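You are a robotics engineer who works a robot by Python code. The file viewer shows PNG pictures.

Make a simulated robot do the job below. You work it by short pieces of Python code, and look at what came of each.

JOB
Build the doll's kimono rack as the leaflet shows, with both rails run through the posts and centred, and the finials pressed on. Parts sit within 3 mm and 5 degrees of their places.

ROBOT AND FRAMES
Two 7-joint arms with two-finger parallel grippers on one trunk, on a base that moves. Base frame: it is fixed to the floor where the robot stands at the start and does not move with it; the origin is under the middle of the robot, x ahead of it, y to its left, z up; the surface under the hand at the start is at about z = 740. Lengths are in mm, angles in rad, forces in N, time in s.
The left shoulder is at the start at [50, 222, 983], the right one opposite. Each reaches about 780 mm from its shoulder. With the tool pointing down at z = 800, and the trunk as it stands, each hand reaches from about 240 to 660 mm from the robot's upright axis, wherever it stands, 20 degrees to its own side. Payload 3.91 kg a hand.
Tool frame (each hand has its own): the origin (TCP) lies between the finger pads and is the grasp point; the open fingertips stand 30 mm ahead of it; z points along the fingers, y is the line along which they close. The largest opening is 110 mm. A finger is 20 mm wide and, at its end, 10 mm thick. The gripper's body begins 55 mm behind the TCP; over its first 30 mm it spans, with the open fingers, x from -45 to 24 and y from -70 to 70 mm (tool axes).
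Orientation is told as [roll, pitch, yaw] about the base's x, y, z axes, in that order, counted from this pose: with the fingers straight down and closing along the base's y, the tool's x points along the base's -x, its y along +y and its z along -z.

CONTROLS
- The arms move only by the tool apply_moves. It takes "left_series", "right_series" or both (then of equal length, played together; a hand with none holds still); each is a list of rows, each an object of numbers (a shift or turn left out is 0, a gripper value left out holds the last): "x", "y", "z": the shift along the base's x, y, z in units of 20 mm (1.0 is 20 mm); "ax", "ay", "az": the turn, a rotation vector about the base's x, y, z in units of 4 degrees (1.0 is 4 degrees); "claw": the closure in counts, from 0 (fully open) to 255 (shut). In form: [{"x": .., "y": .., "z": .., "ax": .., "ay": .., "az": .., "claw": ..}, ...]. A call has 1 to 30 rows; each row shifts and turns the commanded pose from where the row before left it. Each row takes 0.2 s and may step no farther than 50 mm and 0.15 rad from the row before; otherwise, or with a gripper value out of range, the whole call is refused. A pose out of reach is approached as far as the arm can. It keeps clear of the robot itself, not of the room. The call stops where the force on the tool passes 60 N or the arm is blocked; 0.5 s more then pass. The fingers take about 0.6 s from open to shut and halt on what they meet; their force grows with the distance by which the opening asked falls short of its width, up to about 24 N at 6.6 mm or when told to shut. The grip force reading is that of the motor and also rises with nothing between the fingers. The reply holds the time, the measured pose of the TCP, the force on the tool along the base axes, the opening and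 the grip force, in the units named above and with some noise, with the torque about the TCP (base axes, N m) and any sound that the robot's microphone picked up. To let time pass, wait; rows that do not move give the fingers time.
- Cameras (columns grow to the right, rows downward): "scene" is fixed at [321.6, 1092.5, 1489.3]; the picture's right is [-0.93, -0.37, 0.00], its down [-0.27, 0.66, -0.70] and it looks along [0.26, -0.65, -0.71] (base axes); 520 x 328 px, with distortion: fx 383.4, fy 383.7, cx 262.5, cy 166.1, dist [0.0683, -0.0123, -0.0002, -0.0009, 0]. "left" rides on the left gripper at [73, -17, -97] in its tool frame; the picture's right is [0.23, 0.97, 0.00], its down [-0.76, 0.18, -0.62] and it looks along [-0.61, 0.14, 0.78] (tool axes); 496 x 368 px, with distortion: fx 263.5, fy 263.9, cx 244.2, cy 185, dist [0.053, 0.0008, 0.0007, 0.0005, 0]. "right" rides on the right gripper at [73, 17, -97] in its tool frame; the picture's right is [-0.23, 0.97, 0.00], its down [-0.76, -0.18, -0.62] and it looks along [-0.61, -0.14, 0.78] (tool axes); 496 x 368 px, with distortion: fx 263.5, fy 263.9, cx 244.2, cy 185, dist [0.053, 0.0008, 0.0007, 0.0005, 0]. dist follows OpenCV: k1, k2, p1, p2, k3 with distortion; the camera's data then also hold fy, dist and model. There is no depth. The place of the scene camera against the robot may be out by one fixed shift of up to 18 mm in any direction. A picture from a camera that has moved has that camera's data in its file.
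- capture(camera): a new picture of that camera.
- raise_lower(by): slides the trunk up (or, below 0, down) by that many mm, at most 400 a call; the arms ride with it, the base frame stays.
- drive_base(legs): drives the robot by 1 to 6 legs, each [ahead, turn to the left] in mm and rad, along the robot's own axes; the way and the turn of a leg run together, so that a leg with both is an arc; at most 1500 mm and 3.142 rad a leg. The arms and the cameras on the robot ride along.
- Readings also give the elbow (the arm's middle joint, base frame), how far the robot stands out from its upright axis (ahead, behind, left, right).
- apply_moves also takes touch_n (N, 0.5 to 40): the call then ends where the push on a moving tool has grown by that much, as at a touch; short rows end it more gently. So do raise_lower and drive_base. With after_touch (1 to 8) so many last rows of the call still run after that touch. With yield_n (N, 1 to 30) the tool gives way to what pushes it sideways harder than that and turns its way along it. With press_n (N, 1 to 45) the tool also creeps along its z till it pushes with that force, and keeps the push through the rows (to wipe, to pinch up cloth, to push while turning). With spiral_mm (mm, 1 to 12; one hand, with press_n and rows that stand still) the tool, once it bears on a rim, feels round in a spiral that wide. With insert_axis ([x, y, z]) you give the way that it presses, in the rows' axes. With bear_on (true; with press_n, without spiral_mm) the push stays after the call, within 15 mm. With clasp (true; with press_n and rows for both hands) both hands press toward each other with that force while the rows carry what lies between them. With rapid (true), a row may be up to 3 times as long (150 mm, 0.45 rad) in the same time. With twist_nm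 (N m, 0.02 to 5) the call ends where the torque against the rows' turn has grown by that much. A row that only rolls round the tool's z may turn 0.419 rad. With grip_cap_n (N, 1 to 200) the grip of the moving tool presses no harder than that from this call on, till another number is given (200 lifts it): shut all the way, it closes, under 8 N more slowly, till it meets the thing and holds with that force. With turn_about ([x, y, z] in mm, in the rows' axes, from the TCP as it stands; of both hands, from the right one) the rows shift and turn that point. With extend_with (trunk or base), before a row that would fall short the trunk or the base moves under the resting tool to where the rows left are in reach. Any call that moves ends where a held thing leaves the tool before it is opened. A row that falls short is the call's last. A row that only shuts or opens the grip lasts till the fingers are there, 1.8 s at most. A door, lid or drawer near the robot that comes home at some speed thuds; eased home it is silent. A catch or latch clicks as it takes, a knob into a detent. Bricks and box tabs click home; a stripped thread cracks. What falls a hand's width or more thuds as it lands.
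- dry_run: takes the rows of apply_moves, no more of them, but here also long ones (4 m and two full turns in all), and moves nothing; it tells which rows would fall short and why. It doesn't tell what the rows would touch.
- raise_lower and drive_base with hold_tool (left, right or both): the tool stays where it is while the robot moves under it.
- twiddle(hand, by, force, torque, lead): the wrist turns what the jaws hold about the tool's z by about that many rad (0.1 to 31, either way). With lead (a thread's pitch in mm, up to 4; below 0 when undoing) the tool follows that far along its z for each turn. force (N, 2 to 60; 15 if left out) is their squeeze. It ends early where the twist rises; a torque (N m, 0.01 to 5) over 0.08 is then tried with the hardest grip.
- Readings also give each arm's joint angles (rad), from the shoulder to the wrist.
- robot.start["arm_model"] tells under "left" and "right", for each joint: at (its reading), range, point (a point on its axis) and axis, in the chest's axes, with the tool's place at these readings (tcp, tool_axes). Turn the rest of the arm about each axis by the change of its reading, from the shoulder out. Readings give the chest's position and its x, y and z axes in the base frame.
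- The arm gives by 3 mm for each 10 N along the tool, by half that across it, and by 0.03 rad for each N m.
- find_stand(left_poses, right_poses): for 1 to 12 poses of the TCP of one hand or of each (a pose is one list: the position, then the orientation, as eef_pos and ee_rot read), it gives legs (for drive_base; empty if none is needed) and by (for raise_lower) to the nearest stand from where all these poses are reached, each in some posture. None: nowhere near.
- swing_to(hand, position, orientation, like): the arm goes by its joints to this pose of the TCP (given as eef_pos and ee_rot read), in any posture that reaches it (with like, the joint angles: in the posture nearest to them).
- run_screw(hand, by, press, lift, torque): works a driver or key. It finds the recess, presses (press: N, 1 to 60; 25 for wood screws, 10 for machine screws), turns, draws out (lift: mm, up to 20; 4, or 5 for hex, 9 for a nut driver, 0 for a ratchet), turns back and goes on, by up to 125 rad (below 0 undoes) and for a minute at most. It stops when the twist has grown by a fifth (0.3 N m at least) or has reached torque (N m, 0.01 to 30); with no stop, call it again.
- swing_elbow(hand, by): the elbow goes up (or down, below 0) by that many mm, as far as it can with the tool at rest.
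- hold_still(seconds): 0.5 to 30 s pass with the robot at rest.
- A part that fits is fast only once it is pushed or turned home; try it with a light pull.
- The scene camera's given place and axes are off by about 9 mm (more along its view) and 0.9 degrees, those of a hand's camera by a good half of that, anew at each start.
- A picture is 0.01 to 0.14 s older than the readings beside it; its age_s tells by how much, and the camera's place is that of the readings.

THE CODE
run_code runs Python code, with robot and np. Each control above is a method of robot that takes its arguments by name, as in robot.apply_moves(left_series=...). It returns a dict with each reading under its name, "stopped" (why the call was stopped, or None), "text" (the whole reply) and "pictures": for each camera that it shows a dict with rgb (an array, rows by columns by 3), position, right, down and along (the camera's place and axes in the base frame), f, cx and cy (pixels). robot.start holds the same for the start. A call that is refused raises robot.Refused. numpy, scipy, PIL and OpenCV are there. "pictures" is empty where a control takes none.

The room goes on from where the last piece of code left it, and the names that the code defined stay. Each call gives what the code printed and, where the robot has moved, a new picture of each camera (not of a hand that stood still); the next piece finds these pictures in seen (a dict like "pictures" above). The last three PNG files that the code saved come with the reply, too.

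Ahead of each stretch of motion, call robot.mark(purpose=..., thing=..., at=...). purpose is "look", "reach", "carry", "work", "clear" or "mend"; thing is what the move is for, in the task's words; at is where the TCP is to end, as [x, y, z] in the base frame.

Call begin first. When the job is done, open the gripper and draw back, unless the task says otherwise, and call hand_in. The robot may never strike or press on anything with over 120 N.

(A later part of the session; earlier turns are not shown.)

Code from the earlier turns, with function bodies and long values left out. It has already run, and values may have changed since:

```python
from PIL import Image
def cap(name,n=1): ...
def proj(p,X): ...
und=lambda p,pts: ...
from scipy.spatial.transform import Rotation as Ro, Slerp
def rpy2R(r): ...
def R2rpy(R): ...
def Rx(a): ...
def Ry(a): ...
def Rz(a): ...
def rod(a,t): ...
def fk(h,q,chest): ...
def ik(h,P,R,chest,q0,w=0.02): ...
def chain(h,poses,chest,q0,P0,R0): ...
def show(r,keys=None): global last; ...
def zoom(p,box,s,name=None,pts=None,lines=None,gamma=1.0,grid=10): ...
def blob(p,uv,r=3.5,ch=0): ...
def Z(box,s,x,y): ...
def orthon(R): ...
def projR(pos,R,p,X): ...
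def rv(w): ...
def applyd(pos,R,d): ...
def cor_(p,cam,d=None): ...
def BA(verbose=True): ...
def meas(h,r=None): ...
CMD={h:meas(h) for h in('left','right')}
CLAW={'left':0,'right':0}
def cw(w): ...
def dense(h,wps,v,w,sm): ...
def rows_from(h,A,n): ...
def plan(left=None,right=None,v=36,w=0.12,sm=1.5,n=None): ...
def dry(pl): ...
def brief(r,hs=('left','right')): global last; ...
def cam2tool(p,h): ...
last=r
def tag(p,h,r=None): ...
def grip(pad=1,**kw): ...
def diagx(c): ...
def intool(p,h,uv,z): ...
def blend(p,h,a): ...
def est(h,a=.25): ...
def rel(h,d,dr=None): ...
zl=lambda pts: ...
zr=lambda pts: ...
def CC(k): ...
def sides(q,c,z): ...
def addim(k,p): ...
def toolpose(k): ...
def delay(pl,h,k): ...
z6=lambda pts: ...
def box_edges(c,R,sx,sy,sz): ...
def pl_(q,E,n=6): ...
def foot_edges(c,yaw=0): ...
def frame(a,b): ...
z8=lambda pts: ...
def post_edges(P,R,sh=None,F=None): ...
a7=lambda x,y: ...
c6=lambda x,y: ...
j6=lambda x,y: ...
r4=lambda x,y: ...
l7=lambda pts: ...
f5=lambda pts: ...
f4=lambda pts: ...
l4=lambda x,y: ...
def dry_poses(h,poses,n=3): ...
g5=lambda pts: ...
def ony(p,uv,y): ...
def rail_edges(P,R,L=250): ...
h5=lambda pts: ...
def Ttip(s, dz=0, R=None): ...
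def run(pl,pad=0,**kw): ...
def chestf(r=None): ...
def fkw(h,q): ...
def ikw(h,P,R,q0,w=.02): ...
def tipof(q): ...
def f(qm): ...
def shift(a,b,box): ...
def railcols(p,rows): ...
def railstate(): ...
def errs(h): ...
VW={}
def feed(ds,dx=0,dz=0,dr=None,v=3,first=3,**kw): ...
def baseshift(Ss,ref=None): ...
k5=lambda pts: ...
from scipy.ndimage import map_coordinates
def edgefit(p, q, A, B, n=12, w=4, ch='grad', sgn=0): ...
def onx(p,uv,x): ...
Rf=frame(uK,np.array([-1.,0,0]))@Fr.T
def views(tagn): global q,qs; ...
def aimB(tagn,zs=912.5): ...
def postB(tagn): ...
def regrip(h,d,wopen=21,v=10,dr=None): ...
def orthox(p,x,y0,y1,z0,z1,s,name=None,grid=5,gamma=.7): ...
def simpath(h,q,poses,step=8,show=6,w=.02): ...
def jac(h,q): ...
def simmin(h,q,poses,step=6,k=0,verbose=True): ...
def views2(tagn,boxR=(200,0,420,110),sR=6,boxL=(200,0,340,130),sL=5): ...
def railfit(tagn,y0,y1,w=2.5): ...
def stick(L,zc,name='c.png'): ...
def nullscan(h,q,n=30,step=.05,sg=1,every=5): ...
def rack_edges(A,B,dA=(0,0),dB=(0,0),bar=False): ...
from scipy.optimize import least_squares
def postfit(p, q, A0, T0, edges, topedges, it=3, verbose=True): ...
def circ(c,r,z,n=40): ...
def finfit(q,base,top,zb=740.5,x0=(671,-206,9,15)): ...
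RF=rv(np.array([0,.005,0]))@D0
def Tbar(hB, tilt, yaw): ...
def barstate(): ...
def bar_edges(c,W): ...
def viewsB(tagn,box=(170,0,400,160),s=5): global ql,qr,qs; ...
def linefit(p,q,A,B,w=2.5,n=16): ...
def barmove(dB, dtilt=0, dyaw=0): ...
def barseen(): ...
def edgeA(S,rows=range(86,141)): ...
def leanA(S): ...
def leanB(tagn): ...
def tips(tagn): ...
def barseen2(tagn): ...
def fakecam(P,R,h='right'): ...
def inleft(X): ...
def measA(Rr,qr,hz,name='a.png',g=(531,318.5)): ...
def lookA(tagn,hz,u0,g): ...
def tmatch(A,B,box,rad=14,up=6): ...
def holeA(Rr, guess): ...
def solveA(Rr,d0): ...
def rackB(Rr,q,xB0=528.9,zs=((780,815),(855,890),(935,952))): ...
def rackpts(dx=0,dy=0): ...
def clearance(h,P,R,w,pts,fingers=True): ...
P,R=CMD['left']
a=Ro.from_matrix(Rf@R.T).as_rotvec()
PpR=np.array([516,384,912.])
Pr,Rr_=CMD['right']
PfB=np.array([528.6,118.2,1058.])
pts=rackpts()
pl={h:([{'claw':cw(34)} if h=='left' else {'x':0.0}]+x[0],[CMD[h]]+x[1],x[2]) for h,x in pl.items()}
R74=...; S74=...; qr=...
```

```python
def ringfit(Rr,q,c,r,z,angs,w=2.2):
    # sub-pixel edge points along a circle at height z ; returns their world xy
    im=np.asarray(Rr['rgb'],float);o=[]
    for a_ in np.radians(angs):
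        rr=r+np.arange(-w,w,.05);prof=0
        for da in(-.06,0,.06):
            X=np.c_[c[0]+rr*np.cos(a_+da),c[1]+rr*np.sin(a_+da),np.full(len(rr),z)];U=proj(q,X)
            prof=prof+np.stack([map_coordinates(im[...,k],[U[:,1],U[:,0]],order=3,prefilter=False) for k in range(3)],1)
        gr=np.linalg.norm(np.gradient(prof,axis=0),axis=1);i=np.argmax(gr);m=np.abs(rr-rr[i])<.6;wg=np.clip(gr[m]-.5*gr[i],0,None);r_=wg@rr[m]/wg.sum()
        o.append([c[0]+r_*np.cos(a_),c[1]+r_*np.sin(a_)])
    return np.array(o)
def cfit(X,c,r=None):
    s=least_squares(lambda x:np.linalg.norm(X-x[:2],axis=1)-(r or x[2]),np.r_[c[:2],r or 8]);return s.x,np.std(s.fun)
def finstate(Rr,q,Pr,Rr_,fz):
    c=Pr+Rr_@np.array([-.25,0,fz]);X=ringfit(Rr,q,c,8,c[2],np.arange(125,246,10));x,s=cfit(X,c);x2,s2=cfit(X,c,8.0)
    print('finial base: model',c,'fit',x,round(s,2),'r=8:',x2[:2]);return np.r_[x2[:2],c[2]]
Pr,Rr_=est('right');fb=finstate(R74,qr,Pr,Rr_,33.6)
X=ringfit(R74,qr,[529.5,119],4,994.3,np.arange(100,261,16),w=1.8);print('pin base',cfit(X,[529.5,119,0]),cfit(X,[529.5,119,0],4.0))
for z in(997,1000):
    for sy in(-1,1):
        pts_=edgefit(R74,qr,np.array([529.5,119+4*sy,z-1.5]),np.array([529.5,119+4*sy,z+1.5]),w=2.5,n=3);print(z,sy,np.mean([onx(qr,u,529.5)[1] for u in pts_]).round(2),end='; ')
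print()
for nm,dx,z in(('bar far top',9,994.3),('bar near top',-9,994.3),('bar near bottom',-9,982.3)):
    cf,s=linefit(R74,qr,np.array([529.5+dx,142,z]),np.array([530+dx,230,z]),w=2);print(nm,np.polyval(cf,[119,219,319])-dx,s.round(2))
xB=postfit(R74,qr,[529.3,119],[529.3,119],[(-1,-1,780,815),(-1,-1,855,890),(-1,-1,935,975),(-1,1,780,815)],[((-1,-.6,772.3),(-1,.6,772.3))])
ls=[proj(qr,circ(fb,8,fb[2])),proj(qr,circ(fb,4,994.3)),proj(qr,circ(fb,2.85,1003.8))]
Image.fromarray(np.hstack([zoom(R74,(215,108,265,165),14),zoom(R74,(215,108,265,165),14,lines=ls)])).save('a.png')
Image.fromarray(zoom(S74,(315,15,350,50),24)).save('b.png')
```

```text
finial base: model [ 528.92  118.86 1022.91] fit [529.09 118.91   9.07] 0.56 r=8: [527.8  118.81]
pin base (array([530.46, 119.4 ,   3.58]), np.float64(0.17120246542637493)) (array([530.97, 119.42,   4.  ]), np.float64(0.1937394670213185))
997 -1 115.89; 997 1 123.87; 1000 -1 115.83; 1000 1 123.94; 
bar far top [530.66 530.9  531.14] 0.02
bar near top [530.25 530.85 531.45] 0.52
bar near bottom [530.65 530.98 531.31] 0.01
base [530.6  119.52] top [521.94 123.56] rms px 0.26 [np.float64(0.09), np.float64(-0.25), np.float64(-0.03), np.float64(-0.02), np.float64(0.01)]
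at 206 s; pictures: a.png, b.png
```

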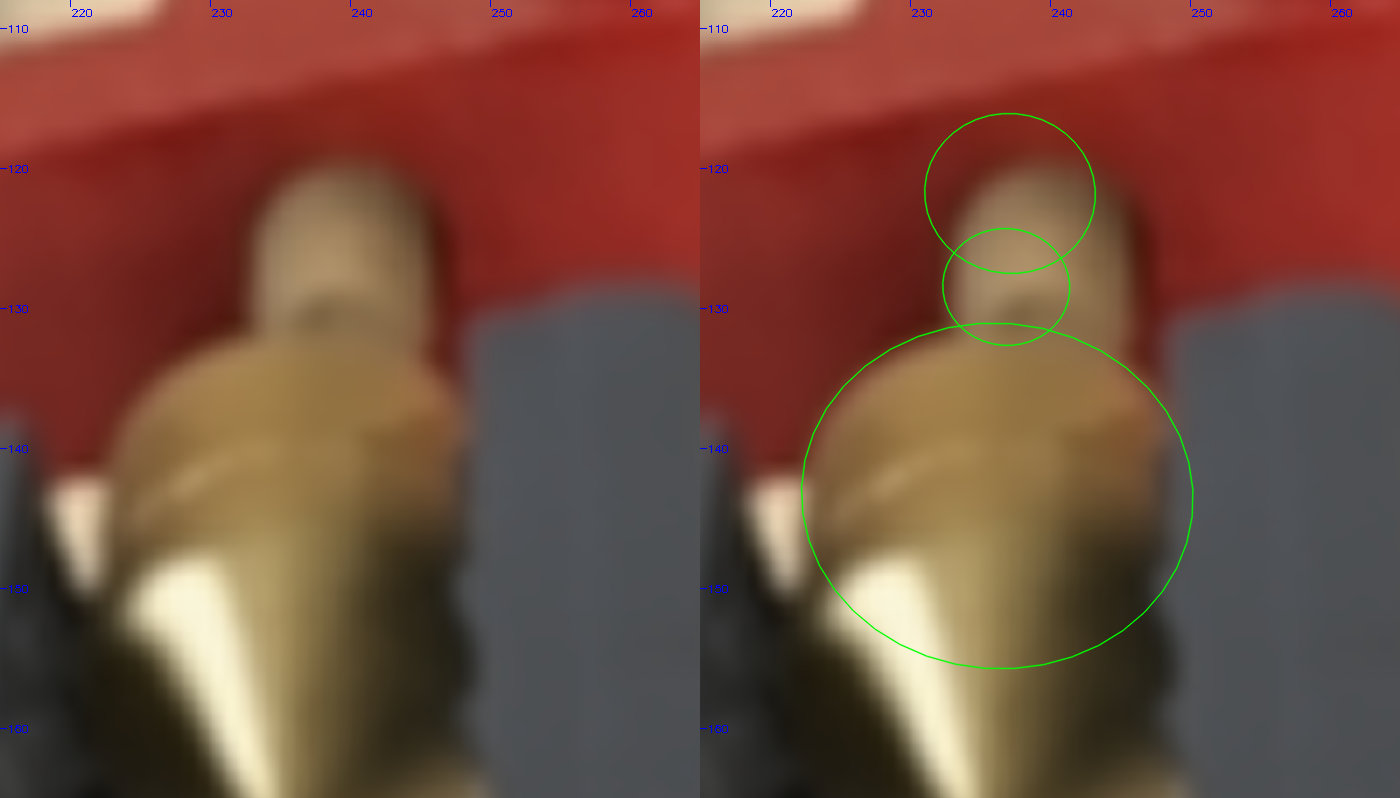

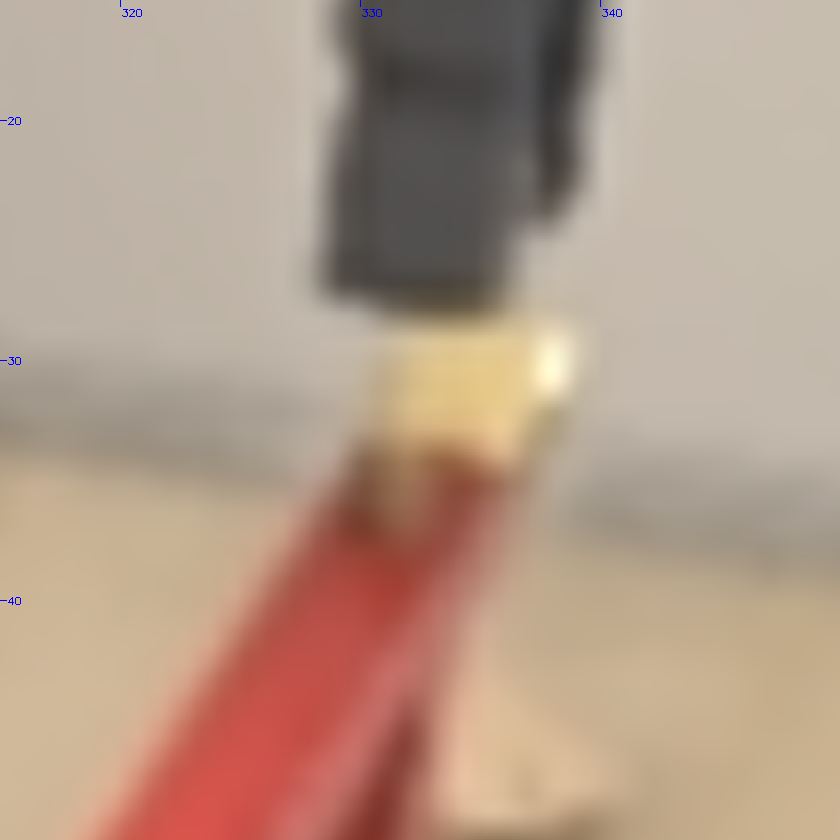

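```python
P,R=CMD['right'];q74=dict(qr);Pr74=Pr.copy()
pinB=np.array([530.7,119.7,1003.8]);FINo=np.array([-.3,0,33.6])
robot.mark(purpose='carry',thing='finial onto the far pin',at=list(P+[1.7,.85,-16.4]))
r=run(plan(right=[(P+[1.7,.85,-6],R,None,3),(P+[1.7,.85,-16.4],R,None,3)],sm=.5),pad=2,touch_n=3)
def finlook(tagn,yb=119,gold=None):
    global qr
    Rr=tag(cap('right',16),'right');qr=cor_(blend(Rr,'right',.25),'right');Pr,Rr_=est('right');VW[tagn]=(cap('scene',10),Rr,None);fb=Pr+Rr_@FINo;o=[]
    s_=1 if yb<200 else -1
    for dx,z in((9,994.3),(-9,982.3)):
        cf,s=linefit(Rr,qr,np.array([530+dx,yb+s_*32,z]),np.array([530.3+dx,yb+s_*100,z]),w=2.5);o.append(np.polyval(cf,yb)-dx)
    ys=[]
    for sy in(-1,1):
        pts_=edgefit(Rr,qr,np.array([522.5,yb+8*sy,935]),np.array([522.5,yb+8*sy,972]),w=3,n=6);ys.append(np.mean([onx(qr,u,np.mean(o)-8)[1] for u in pts_]))
    print('finial base',fb,'bar x',np.round(o,2),'post front edges y',np.round(ys,2),'-> offset of post from finial',np.round([np.mean(o)-fb[0],np.mean(ys)-fb[1]],2))
    ls=[proj(qr,circ(fb,8.5,fb[2])),proj(qr,circ(fb,4,994.3))]
    Image.fromarray(np.hstack([zoom(Rr,(195,95,280,175),8),zoom(Rr,(195,95,280,175),8,lines=ls)])).save('a.png');return Rr
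ys=[]
for sy in(-1,1):
    pts_=edgefit(R74,q74,np.array([522.5,119+8*sy,935]),np.array([522.5,119+8*sy,972]),w=3,n=6);ys.append(np.mean([onx(q74,u,522.65)[1] for u in pts_]))
print('ref 74: post front edges',ys,np.mean(ys))
finlook(75)
```

```text
t 207.9 stopped: None chest z 1231.7
  right pos [ 528.9  119.7 1039.7] err [-1.4   0.65 -1.9 ] roterr(mrad) [-1. -4.  3.] F [0.6, -0.5, -0.3] T [0.01, -0.03, 0.0] w 16.2 24.4
    q [1.669, 0.934, -1.682, 2.288, 1.595, -1.508, 1.325] elbow [443.4, -153.1, 1250.3]
  >> left_mean force: [-0.32, -0.37, -0.14]
  >> right_mean force: [0.18, -0.3, -0.17]
  >> right joints allow a turn about the tool's z of: [1.571, -4.189]
ref 74: post front edges [np.float64(112.02023542424867), np.float64(127.87272329813227)] 119.94647936119047
finial base [ 528.66  119.76 1006.82] bar x [529.95 530.2 ] post front edges y [111.38 127.59] -> offset of post from finial [ 1.41 -0.28]
at 208 s; pictures: scene, right, a.png
```

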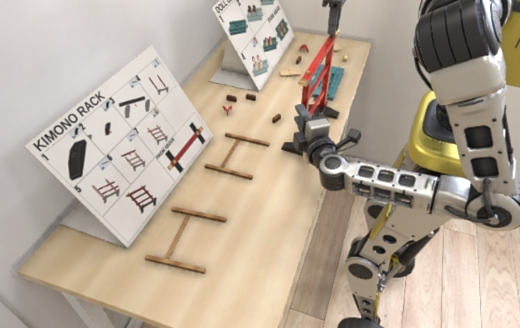

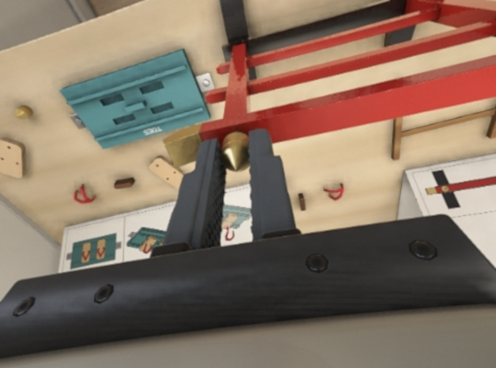

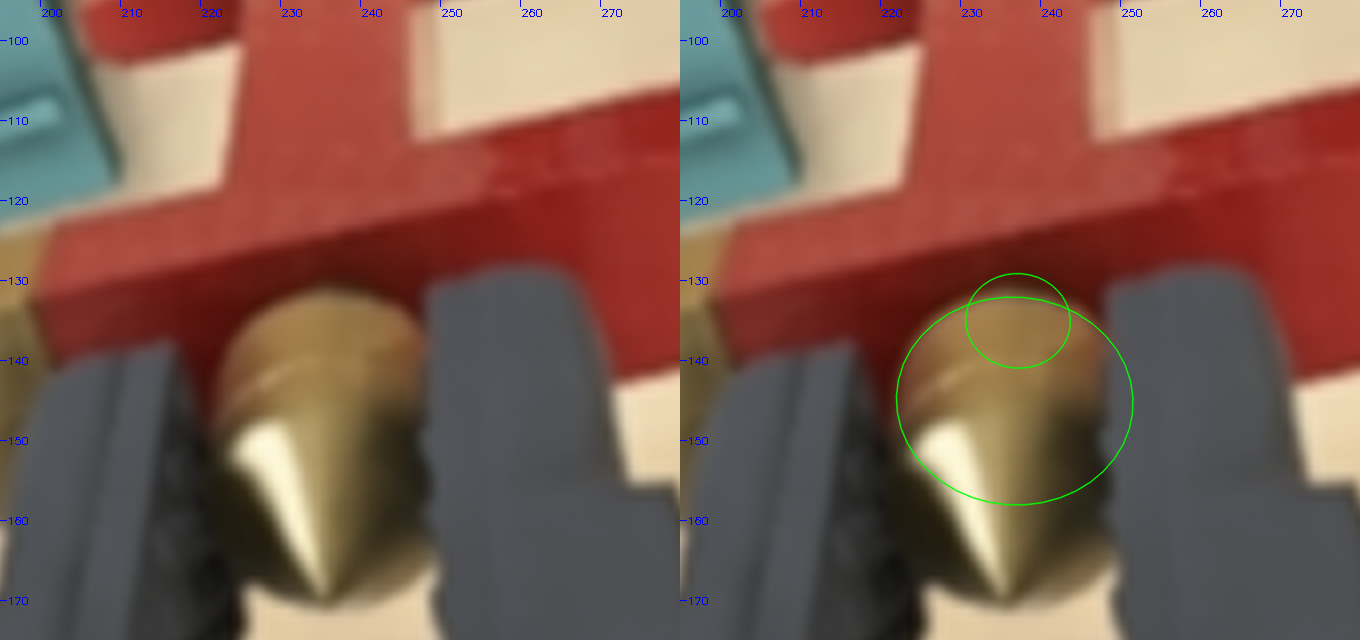

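```python
P,R=CMD['right']
r=run(plan(right=[(P+[1.3,-.4,-1.2],R,None,.9)],sm=.3),pad=2,touch_n=3)
finlook(76);
```

```text
t 209.1 stopped: None chest z 1231.7
  right pos [ 529.9  119.2 1040.9] err [-1.7   0.55  0.5 ] roterr(mrad) [-1. -4.  3.] F [0.4, 0.0, -1.2] T [-0.01, 0.03, 0.0] w 16.2 23.9
    q [1.667, 0.932, -1.682, 2.283, 1.593, -1.508, 1.323] elbow [441.9, -160.3, 1249.0]
  >> left_mean force: [-0.09, -0.12, -0.07]
  >> right_mean force: [0.03, 0.14, -0.45]
  >> right joints allow a turn about the tool's z of: [1.571, -4.189]
finial base [ 530.77  118.96 1006.76] bar x [531.09 531.15] post front edges y [110.32 126.86] -> offset of post from finial [ 0.36 -0.37]
at 209 s; pictures: scene, a.png
```

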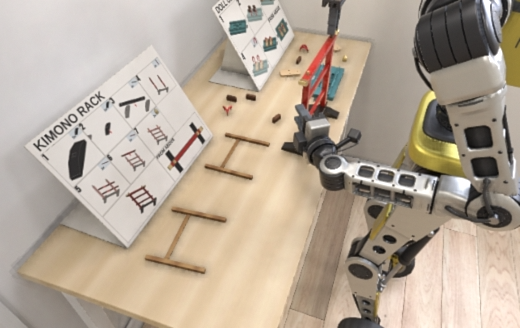

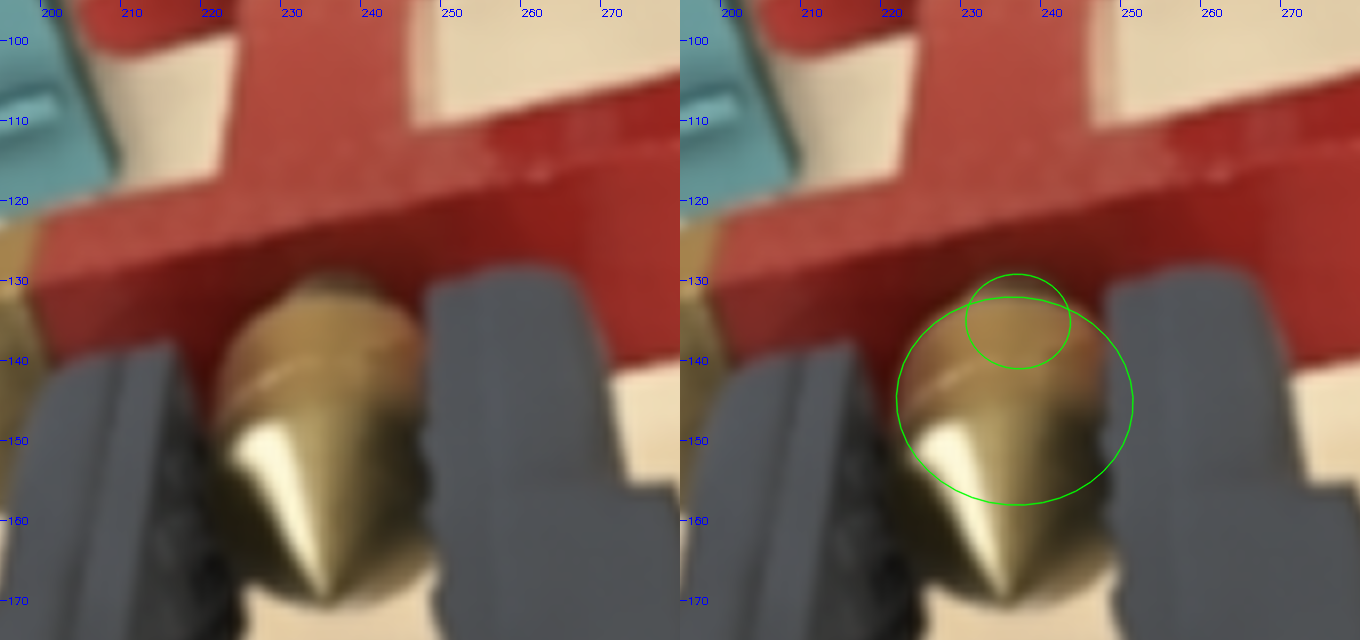

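```python
P,R=CMD['right']
robot.mark(purpose='work',thing='finial pressed on the far pin',at=list(P+[0,-.4,-12]))
r=run(plan(right=[(P+[0,-.45,-1.5],R,None,1),(P+[0,-.45,-13],R,None,1.2)],sm=.3),pad=2,touch_n=6)
finlook(77);
```

```text
t 212.1 stopped: None chest z 1231.7
  right pos [ 530.   119.1 1029.4] err [-1.6  0.9  2. ] roterr(mrad) [-1. -4.  3.] F [-0.2, -0.6, 4.6] T [-0.03, 0.06, -0.02] w 16.2 23.5
    q [1.641, 0.932, -1.698, 2.279, 1.559, -1.491, 1.321] elbow [441.4, -159.5, 1241.2]
  >> left_mean force: [-0.02, -0.14, -0.19]
  >> right_mean force: [-0.2, 0.03, 5.13]
  >> right joints allow a turn about the tool's z of: [1.571, -4.189]
  >> heard: snap
finial base [531.47 118.47 995.56] bar x [531.42 531.68] post front edges y [110.45 126.86] -> offset of post from finial [0.07 0.18]
at 212 s; pictures: scene, right, a.png
```

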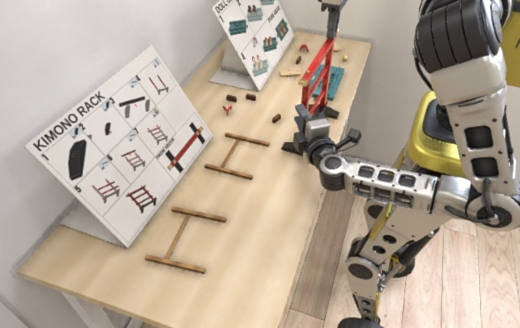

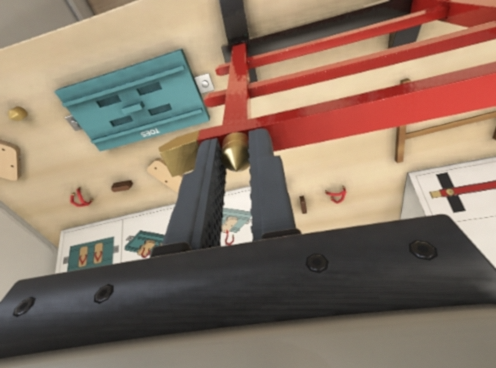

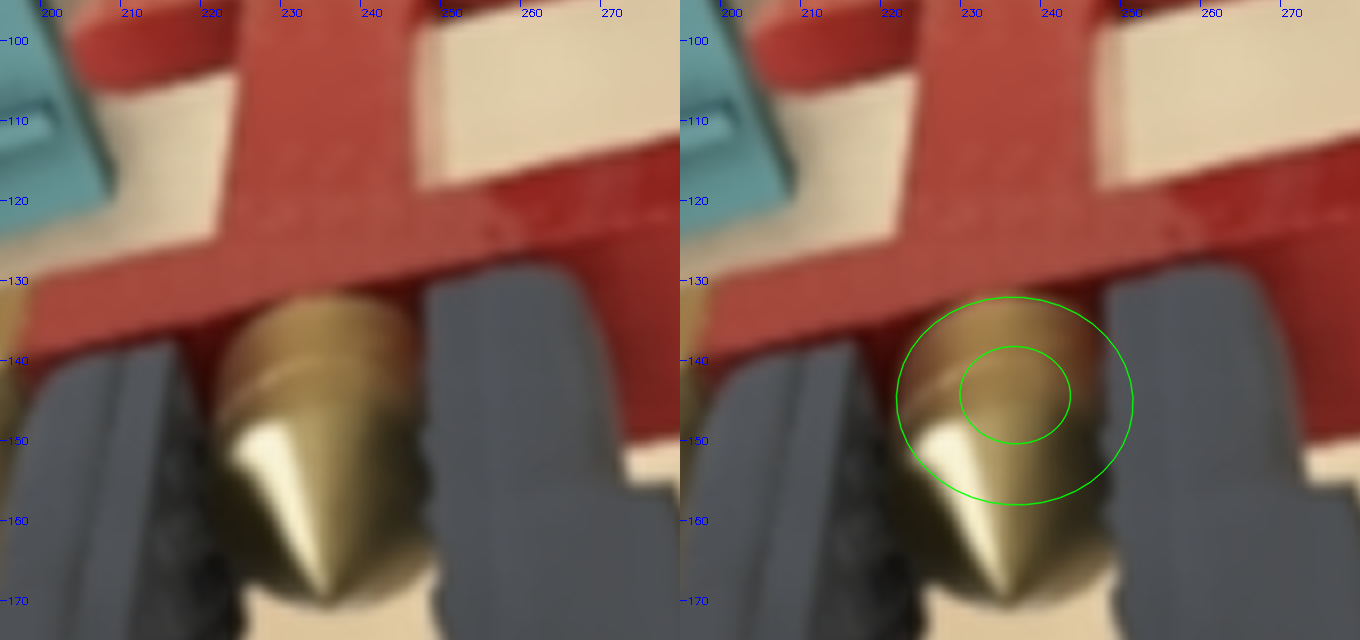

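```python
z0=est('right')[0];P,R=CMD['right'];Pl_,Rl_=CMD['left'];Tg=Pl_+[3,-25.5,-1.2]
pl=plan(right=[(P+[0,0,-2.6],R,None,.8),(P+[0,0,-2.7],R,None,.04)],left=[(Tg+[0,8,0],Rl_,None,8),(Tg,Rl_,None,3)],sm=.5)
robot.mark(purpose='work',thing='finial pressed home; left hand to the upper rail',at=list(P+[0,0,-2.6]))
r=run(pl,pad=2);print(z0,est('right')[0],est('left')[0])
finlook(78)
L78=tag(cap('left',10),'left');ql=cor_(blend(L78,'left',.25),'left');orthox(ql,528,295,375,890,935,14,'b.png');print(ql['position'])
```

```text
t 214.0 stopped: None chest z 1232.0
  left pos [518.4 361.  910.9] err [-0.6  2.5  0.1] roterr(mrad) [ 2. -4.  6.] F [-0.1, -0.2, -0.1] T [0.01, -0.04, 0.02] w 25.1 0.1
    q [-0.579, 0.045, -0.072, 2.005, 1.721, -0.784, -0.209] elbow [113.5, 534.4, 970.6]
  right pos [ 530.2  119.3 1029.2] err [-1.4  1.1  4.5] roterr(mrad) [ 0. -9.  3.] F [-0.2, -0.4, 11.7] T [0.03, 0.0, 0.01] w 16.2 23.6
    q [1.639, 0.934, -1.696, 2.281, 1.553, -1.489, 1.321] elbow [441.4, -159.5, 1241.2]
  >> left_mean force: [0.34, 0.23, 0.17]
  >> right_mean force: [-0.31, -0.44, 12.02]
  >> left joints allow a turn about the tool's z of: [2.094, -4.014]
  >> right joints allow a turn about the tool's z of: [1.571, -4.189]
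[ 531.2   118.51 1029.16] [ 531.22  119.29 1028.63] [518.41 361.09 911.44]
finial base [531.63 119.28 995.03] bar x [531.34 531.33] post front edges y [111.6  127.48] -> offset of post from finial [-0.3   0.26]
[393.05 390.69 927.96]
at 214 s; pictures: scene, left, a.png, b.png
```

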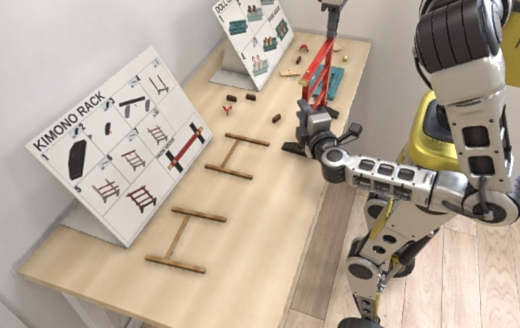

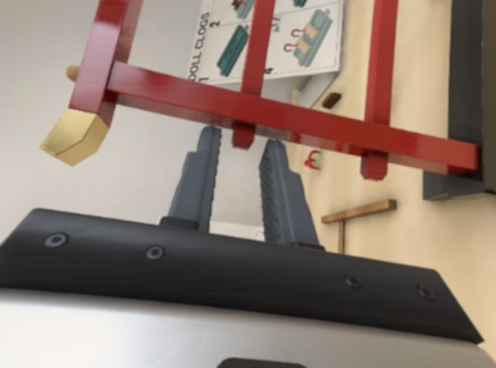

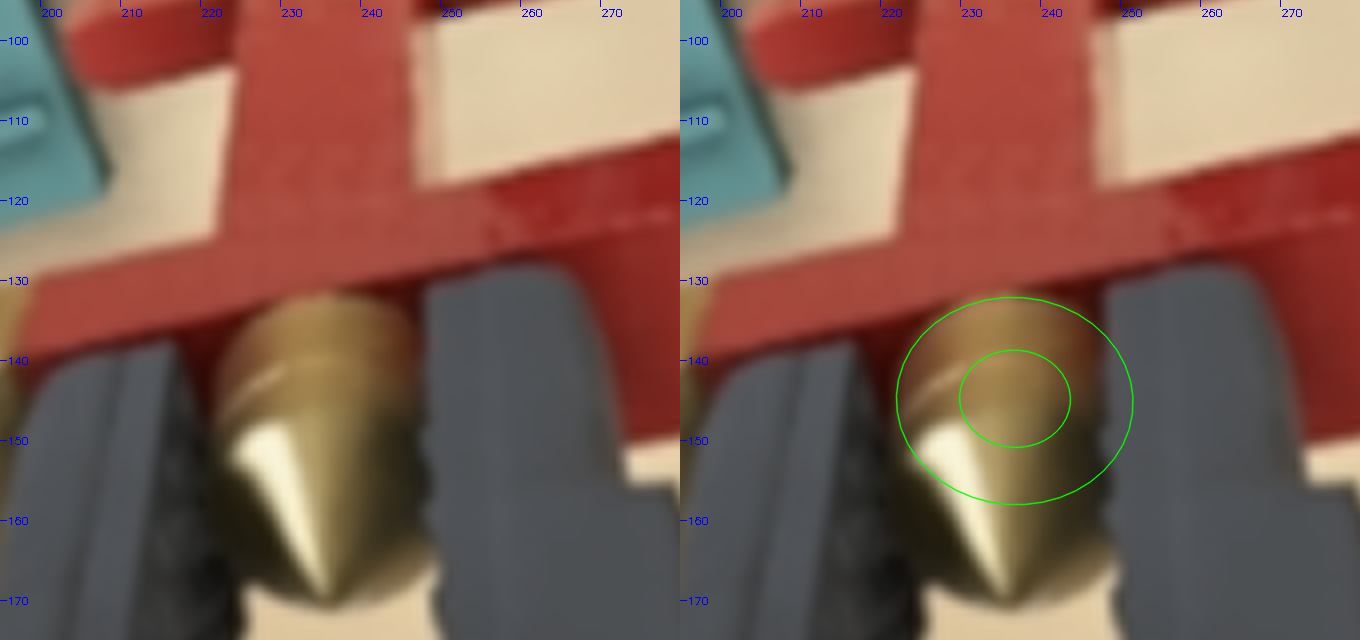

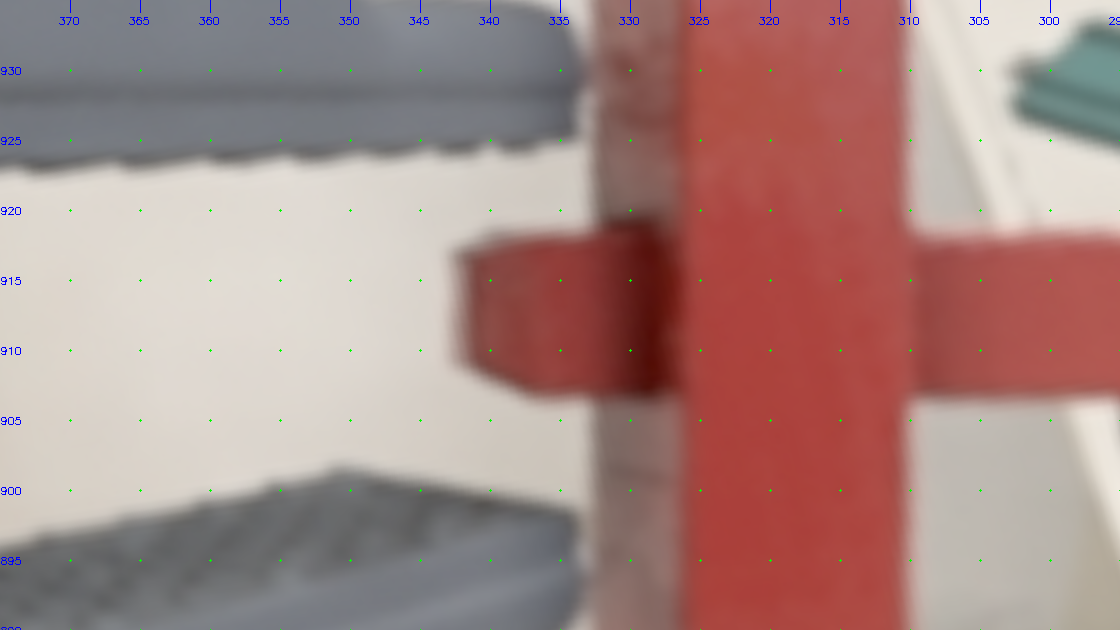

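```python
P,R=CMD['right'];Pl_,Rl_=CMD['left']
robot.mark(purpose='mend',thing='upper rail, centred again',at=list(Pl_+[0,2.5,.9]))
pl=plan(right=[(P+[0,0,3.2],R,None,1.2)],left=[(Pl_+[0,-2.2,.9],Rl_,None,1)],sm=.3)
pl={h:(x[0]+[{'x':0.0},({'claw':255} if h=='left' else {'x':0.0})],x[1],255) for h,x in pl.items()}
r=run(pl,pad=1)
def stickA(name='b.png',z0=820,z1=930):
    L=tag(cap('left',12),'left');ql=cor_(blend(L,'left',.25),'left');im=np.asarray(L['rgb'],float);o=[]
    for z in(912.3,832.3):
        pts_=edgefit(L,ql,np.array([523,327.5,z-40]),np.array([523,327.5,z-22]),w=3,n=4);yo=np.mean([onx(ql,u,523)[1] for u in pts_])
        pts_=edgefit(L,ql,np.array([523,311.5,z-40]),np.array([523,311.5,z-22]),w=3,n=4);yi=np.mean([onx(ql,u,523)[1] for u in pts_])
        yy=np.arange(335,352,.05);U=proj(ql,np.c_[np.full(len(yy),533),yy,np.full(len(yy),z)]);g=map_coordinates(im[...,1],[U[:,1],U[:,0]],order=3);h=(g[:40].mean()+g[-30:].mean())/2;i=len(g)-np.argmax(g[::-1]<h)
        print('z',z,'post faces %.1f %.1f end %.1f stick-out at A %.1f'%(yo,yi,yy[min(i,len(yy)-1)],yy[min(i,len(yy)-1)]-(yo+yi)/2-8))
    orthox(ql,528,295,375,z0,z1,9,name)
def stickB():
    Rr=tag(cap('right',14),'right');q=cor_(blend(Rr,'right',.25),'right');im=np.asarray(Rr['rgb'],float)
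    for z,za,zb in((911.9,935,970),(831.9,855,890)):
        ys=[]
        pts_=edgefit(Rr,q,np.array([522.8,111.3,za]),np.array([522.8,111.3,zb]),w=2.5,n=6);yo=np.mean([onx(q,u,522.8)[1] for u in pts_])
        yy=np.arange(84,104,.05);U=proj(q,np.c_[np.full(len(yy),530.8),yy,np.full(len(yy),z+2)]);g=map_coordinates(im[...,1],[U[:,1],U[:,0]],order=3);gr=np.gradient(g);i=np.argmin(gr)
        print('z',z,'post face %.1f tip %.1f stick-out at B %.1f'%(yo,yy[i],yo-yy[i]))
    Image.fromarray(zoom(Rr,(180,30,300,150),7)).save('a.png')
stickA();stickB()
if 9<r['left_gripper_width']<12.5:
    Pl_,Rl_=CMD['left'];r=run(plan(left=[(Pl_+[0,4.6,0],Rl_,None,1.3)],sm=.3),pad=2,touch_n=4);stickA();stickB()
```

```text
t 216.1 stopped: None chest z 1235.0
  left pos [517.8 357.8 910.7] err [-1.2  1.5 -1. ] roterr(mrad) [ 1. -2.  5.] F [-0.4, 0.1, 0.9] T [-0.01, -0.02, -0.02] w 11.0 24.2
    q [-0.579, 0.04, -0.075, 1.997, 1.721, -0.784, -0.222] elbow [115.5, 533.6, 976.3]
  right pos [ 530.2  119.1 1029.1] err [-1.4  0.9  1.2] roterr(mrad) [ 1. -5.  3.] F [-0.1, 0.6, 5.7] T [0.01, 0.01, 0.0] w 16.2 23.8
    q [1.646, 0.93, -1.717, 2.279, 1.55, -1.477, 1.321] elbow [443.0, -155.7, 1245.6]
  >> left_mean force: [0.1, 0.15, 1.05]
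  >> right_mean force: [0.08, 0.2, 6.68]
  >> left joints allow a turn about the tool's z of: [2.094, -4.014]
  >> right joints allow a turn about the tool's z of: [1.571, -4.189]
z 912.3 post faces 328.5 312.7 end 340.3 stick-out at A 11.7
z 832.3 post faces 328.4 312.6 end 343.1 stick-out at A 14.6
z 911.9 post face 112.2 tip 88.0 stick-out at B 24.2
z 831.9 post face 111.7 tip 93.2 stick-out at B 18.5
t 217.6 stopped: None chest z 1234.9
  left pos [517.  361.1 911.5] err [-2.   0.2 -0.2] roterr(mrad) [-0. -4.  6.] F [1.2, 0.6, 0.1] T [0.02, -0.01, 0.04] w 11.0 24.1
    q [-0.583, 0.044, -0.065, 1.998, 1.731, -0.791, -0.223] elbow [115.7, 533.1, 977.0]
  >> left_mean force: [0.36, -0.15, 0.4]
  >> right_mean force: [-0.2, 0.07, 7.23]
  >> left joints allow a turn about the tool's z of: [2.094, -4.014]
z 912.3 post faces 328.6 312.8 end 344.3 stick-out at A 15.6
z 832.3 post faces 328.5 312.8 end 343.1 stick-out at A 14.5
z 911.9 post face 112.2 tip 94.2 stick-out at B 18.0
z 831.9 post face 111.7 tip 93.3 stick-out at B 18.4
at 218 s; pictures: scene, left, b.png, a.png
```

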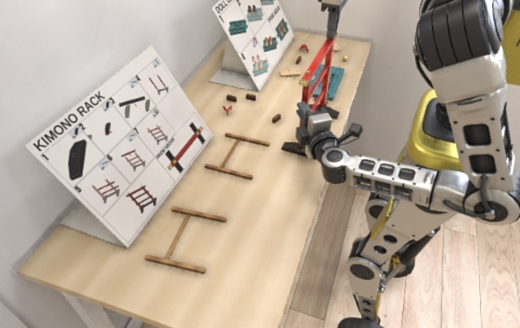

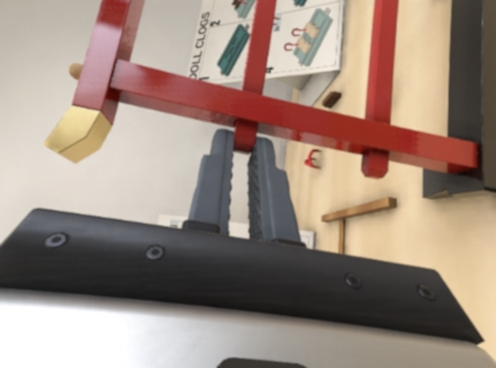

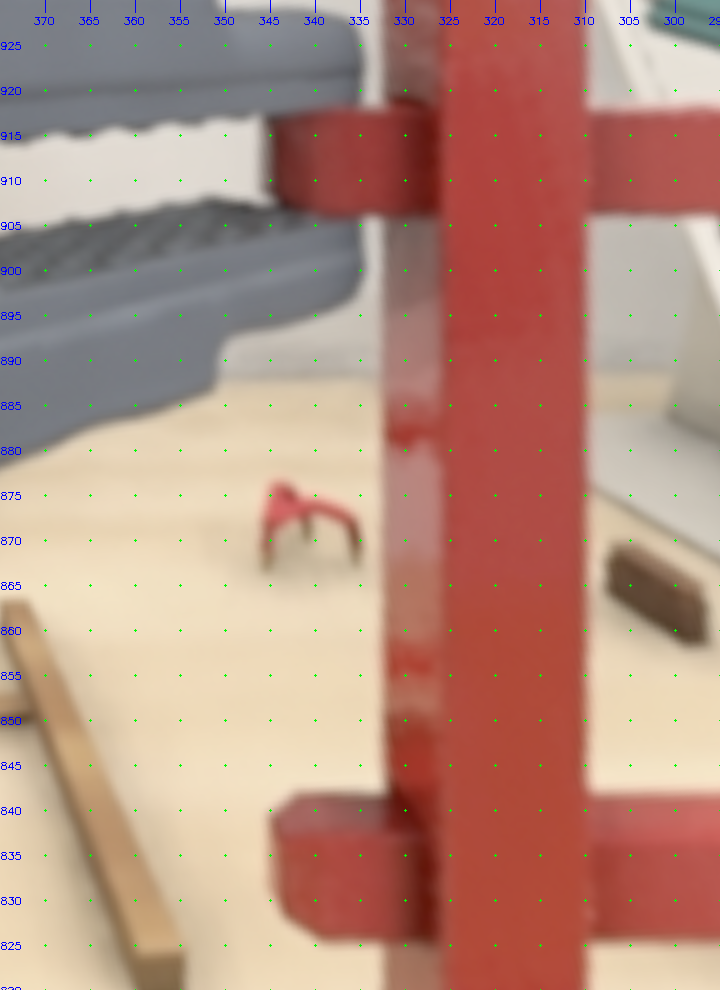

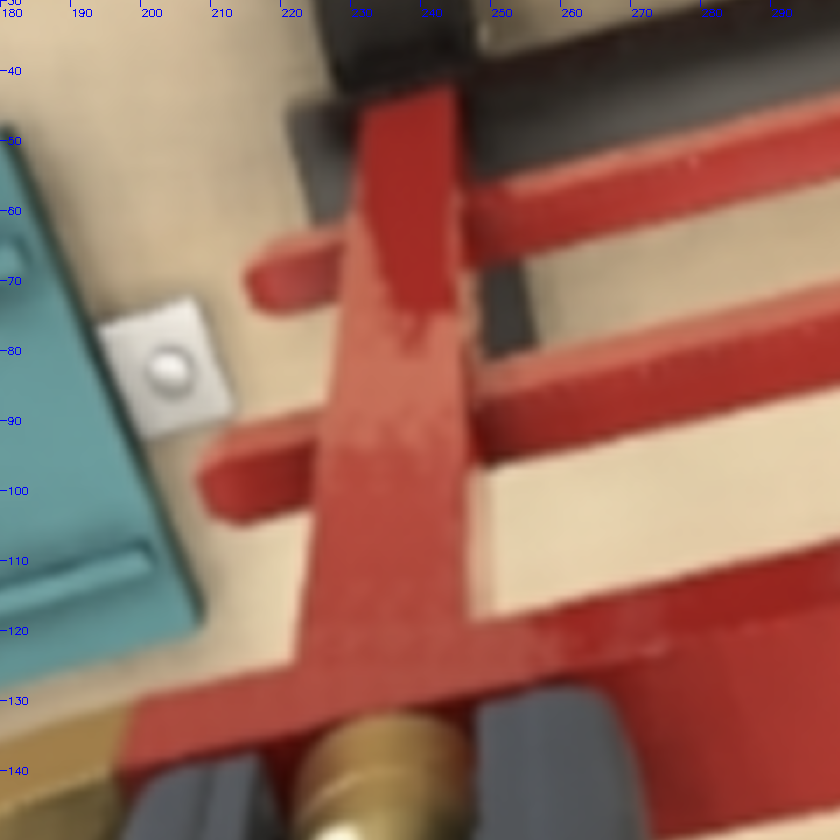

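```python
Pl_,Rl_=CMD['left']
robot.mark(purpose='mend',thing='upper rail, centred again',at=list(Pl_+[0,1.3,0]))
r=run(plan(left=[(Pl_+[0,1.3,0],Rl_,None,.9)],sm=.3),pad=1,touch_n=4);stickB()
Pl_,Rl_=CMD['left'];CLAW['left']=cw(24);Tg=Pl_+[0,-5.2,-80]
pl=plan(left=[(Pl_+[0,22,0],Rl_,None,10),(Pl_+[0,22,-80],Rl_,None,24),(Tg+[0,7,0],Rl_,None,8),(Tg,Rl_,None,3)],sm=.7)
for Pp,Rp in pl['left'][1]: print(Pp.round(),clearance('left',Pp,Rp,24,pts),end='; ')
pl={'left':([{'claw':cw(24)}]+pl['left'][0],[CMD['left']]+pl['left'][1],cw(24))}
robot.mark(purpose='mend',thing='end of the lower rail',at=list(Tg))
r=run(pl,pad=1);stickA(z0=810,z1=925);stickB();print(est('left')[0])
```

```text
t 218.6 stopped: None chest z 1234.9
  left pos [518.6 361.  911.4] err [-0.4 -1.2 -0.3] roterr(mrad) [-1. -2.  3.] F [0.8, -0.1, 0.3] T [0.0, -0.02, 0.01] w 11.0 24.1
    q [-0.579, 0.047, -0.065, 1.997, 1.731, -0.791, -0.22] elbow [114.9, 537.6, 973.8]
  >> left joints allow a turn about the tool's z of: [2.094, -4.014]
z 911.9 post face 112.2 tip 94.5 stick-out at B 17.7
z 831.9 post face 111.7 tip 93.3 stick-out at B 18.4
[519. 365. 912.] [ 56. 112. 106.   6.]; [519. 375. 912.] [ 63. 119. 108.   6.]; [519. 383. 909.] [ 70. 126. 112.   9.]; [519. 384. 887.] [ 75. 132. 115.  10.]; [519. 384. 864.] [ 85. 140. 117.  10.]; [519. 384. 840.] [ 90. 145. 116.  10.]; [519. 379. 832.] [ 87. 142. 113.   8.]; [519. 371. 832.] [ 80. 135. 109.   6.]; [519. 364. 832.] [ 75. 130. 107.   6.]; [519. 361. 832.] [ 72. 127. 105.   6.]; [519. 358. 832.] [ 70. 125. 104.   5.]; [519. 357. 832.] [ 69. 124. 104.   5.]; t 221.8 stopped: None chest z 1234.8
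  left pos [518.  356.8 831. ] err [-1.  -0.2 -0.7] roterr(mrad) [ 1. -2.  3.] F [-0.3, 0.0, -0.1] T [0.0, 0.01, 0.0] w 23.9 0.0
    q [-0.49, -0.033, -0.014, 1.655, 1.871, -0.916, -0.524] elbow [138.1, 512.6, 962.4]
  >> left joints allow a turn about the tool's z of: [0.349, -4.014]
z 912.3 post faces 328.1 312.6 end 344.5 stick-out at A 16.1
z 832.3 post faces 328.0 312.5 end 342.5 stick-out at A 14.2
z 911.9 post face 112.2 tip 94.5 stick-out at B 17.6
z 831.9 post face 111.6 tip 93.2 stick-out at B 18.4
[518.64 357.39 832.1 ]
at 222 s; pictures: scene, left, b.png, a.png
```

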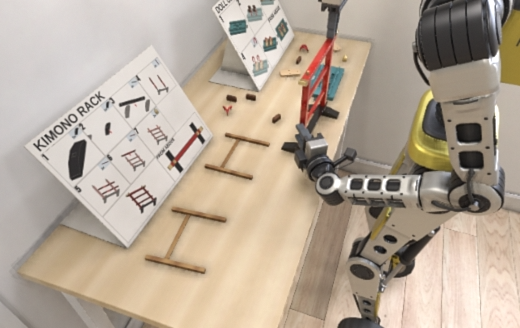

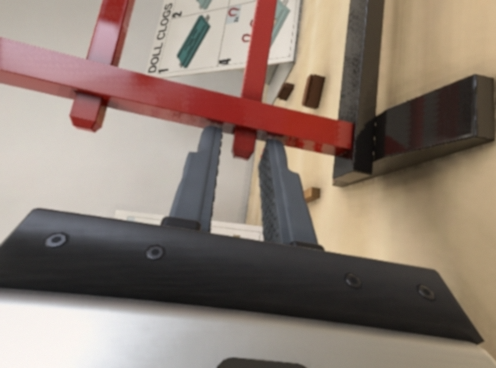

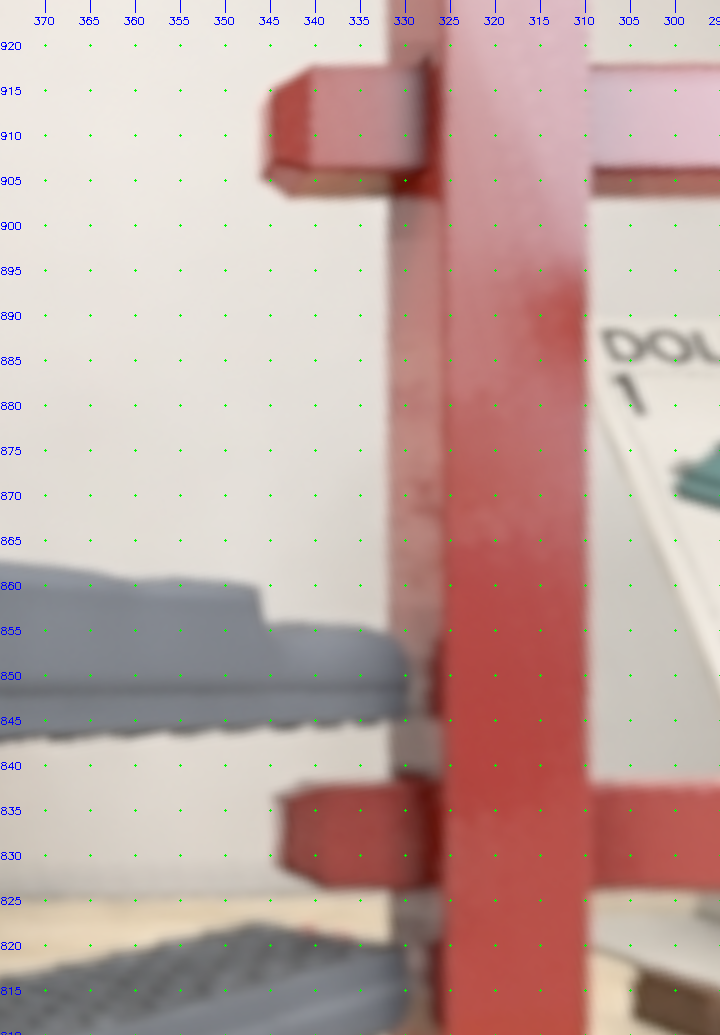

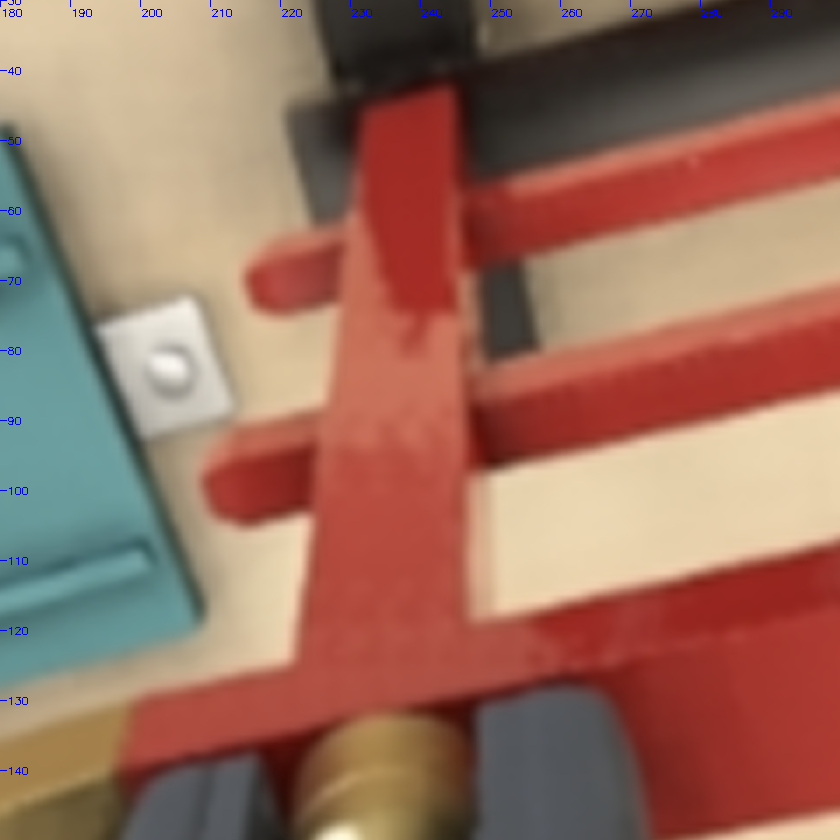

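```python
Pl_,Rl_=CMD['left']
robot.mark(purpose='mend',thing='lower rail, centred again',at=list(Pl_+[0,3,0]))
CLAW['left']=255;pl=plan(left=[(Pl_+[0,3.0,0],Rl_,None,1.1)],sm=.3)
pl={'left':([{'claw':255}]+pl['left'][0],[CMD['left']]+pl['left'][1],255)}
r=run(pl,pad=2);stickA(z0=810,z1=925);stickB()
```

```text
t 223.6 stopped: None chest z 1234.8
  left pos [518.4 361.8 832.8] err [-0.6  1.8  1.1] roterr(mrad) [ 2. -4.  3.] F [0.4, 0.7, 0.1] T [0.04, 0.03, 0.01] w 10.6 24.1
    q [-0.49, -0.028, -0.009, 1.658, 1.874, -0.92, -0.52] elbow [140.0, 515.9, 963.6]
  >> left_mean force: [0.13, 0.37, -0.4]
  >> right_mean force: [0.1, 0.21, 8.01]
  >> left joints allow a turn about the tool's z of: [0.349, -4.014]
z 912.3 post faces 329.0 312.2 end 346.8 stick-out at A 18.2
z 832.3 post faces 329.1 312.9 end 348.3 stick-out at A 19.3
z 911.9 post face 112.2 tip 94.7 stick-out at B 17.5
z 831.9 post face 111.7 tip 96.6 stick-out at B 15.1
at 224 s; pictures: scene, left, b.png, a.png
```

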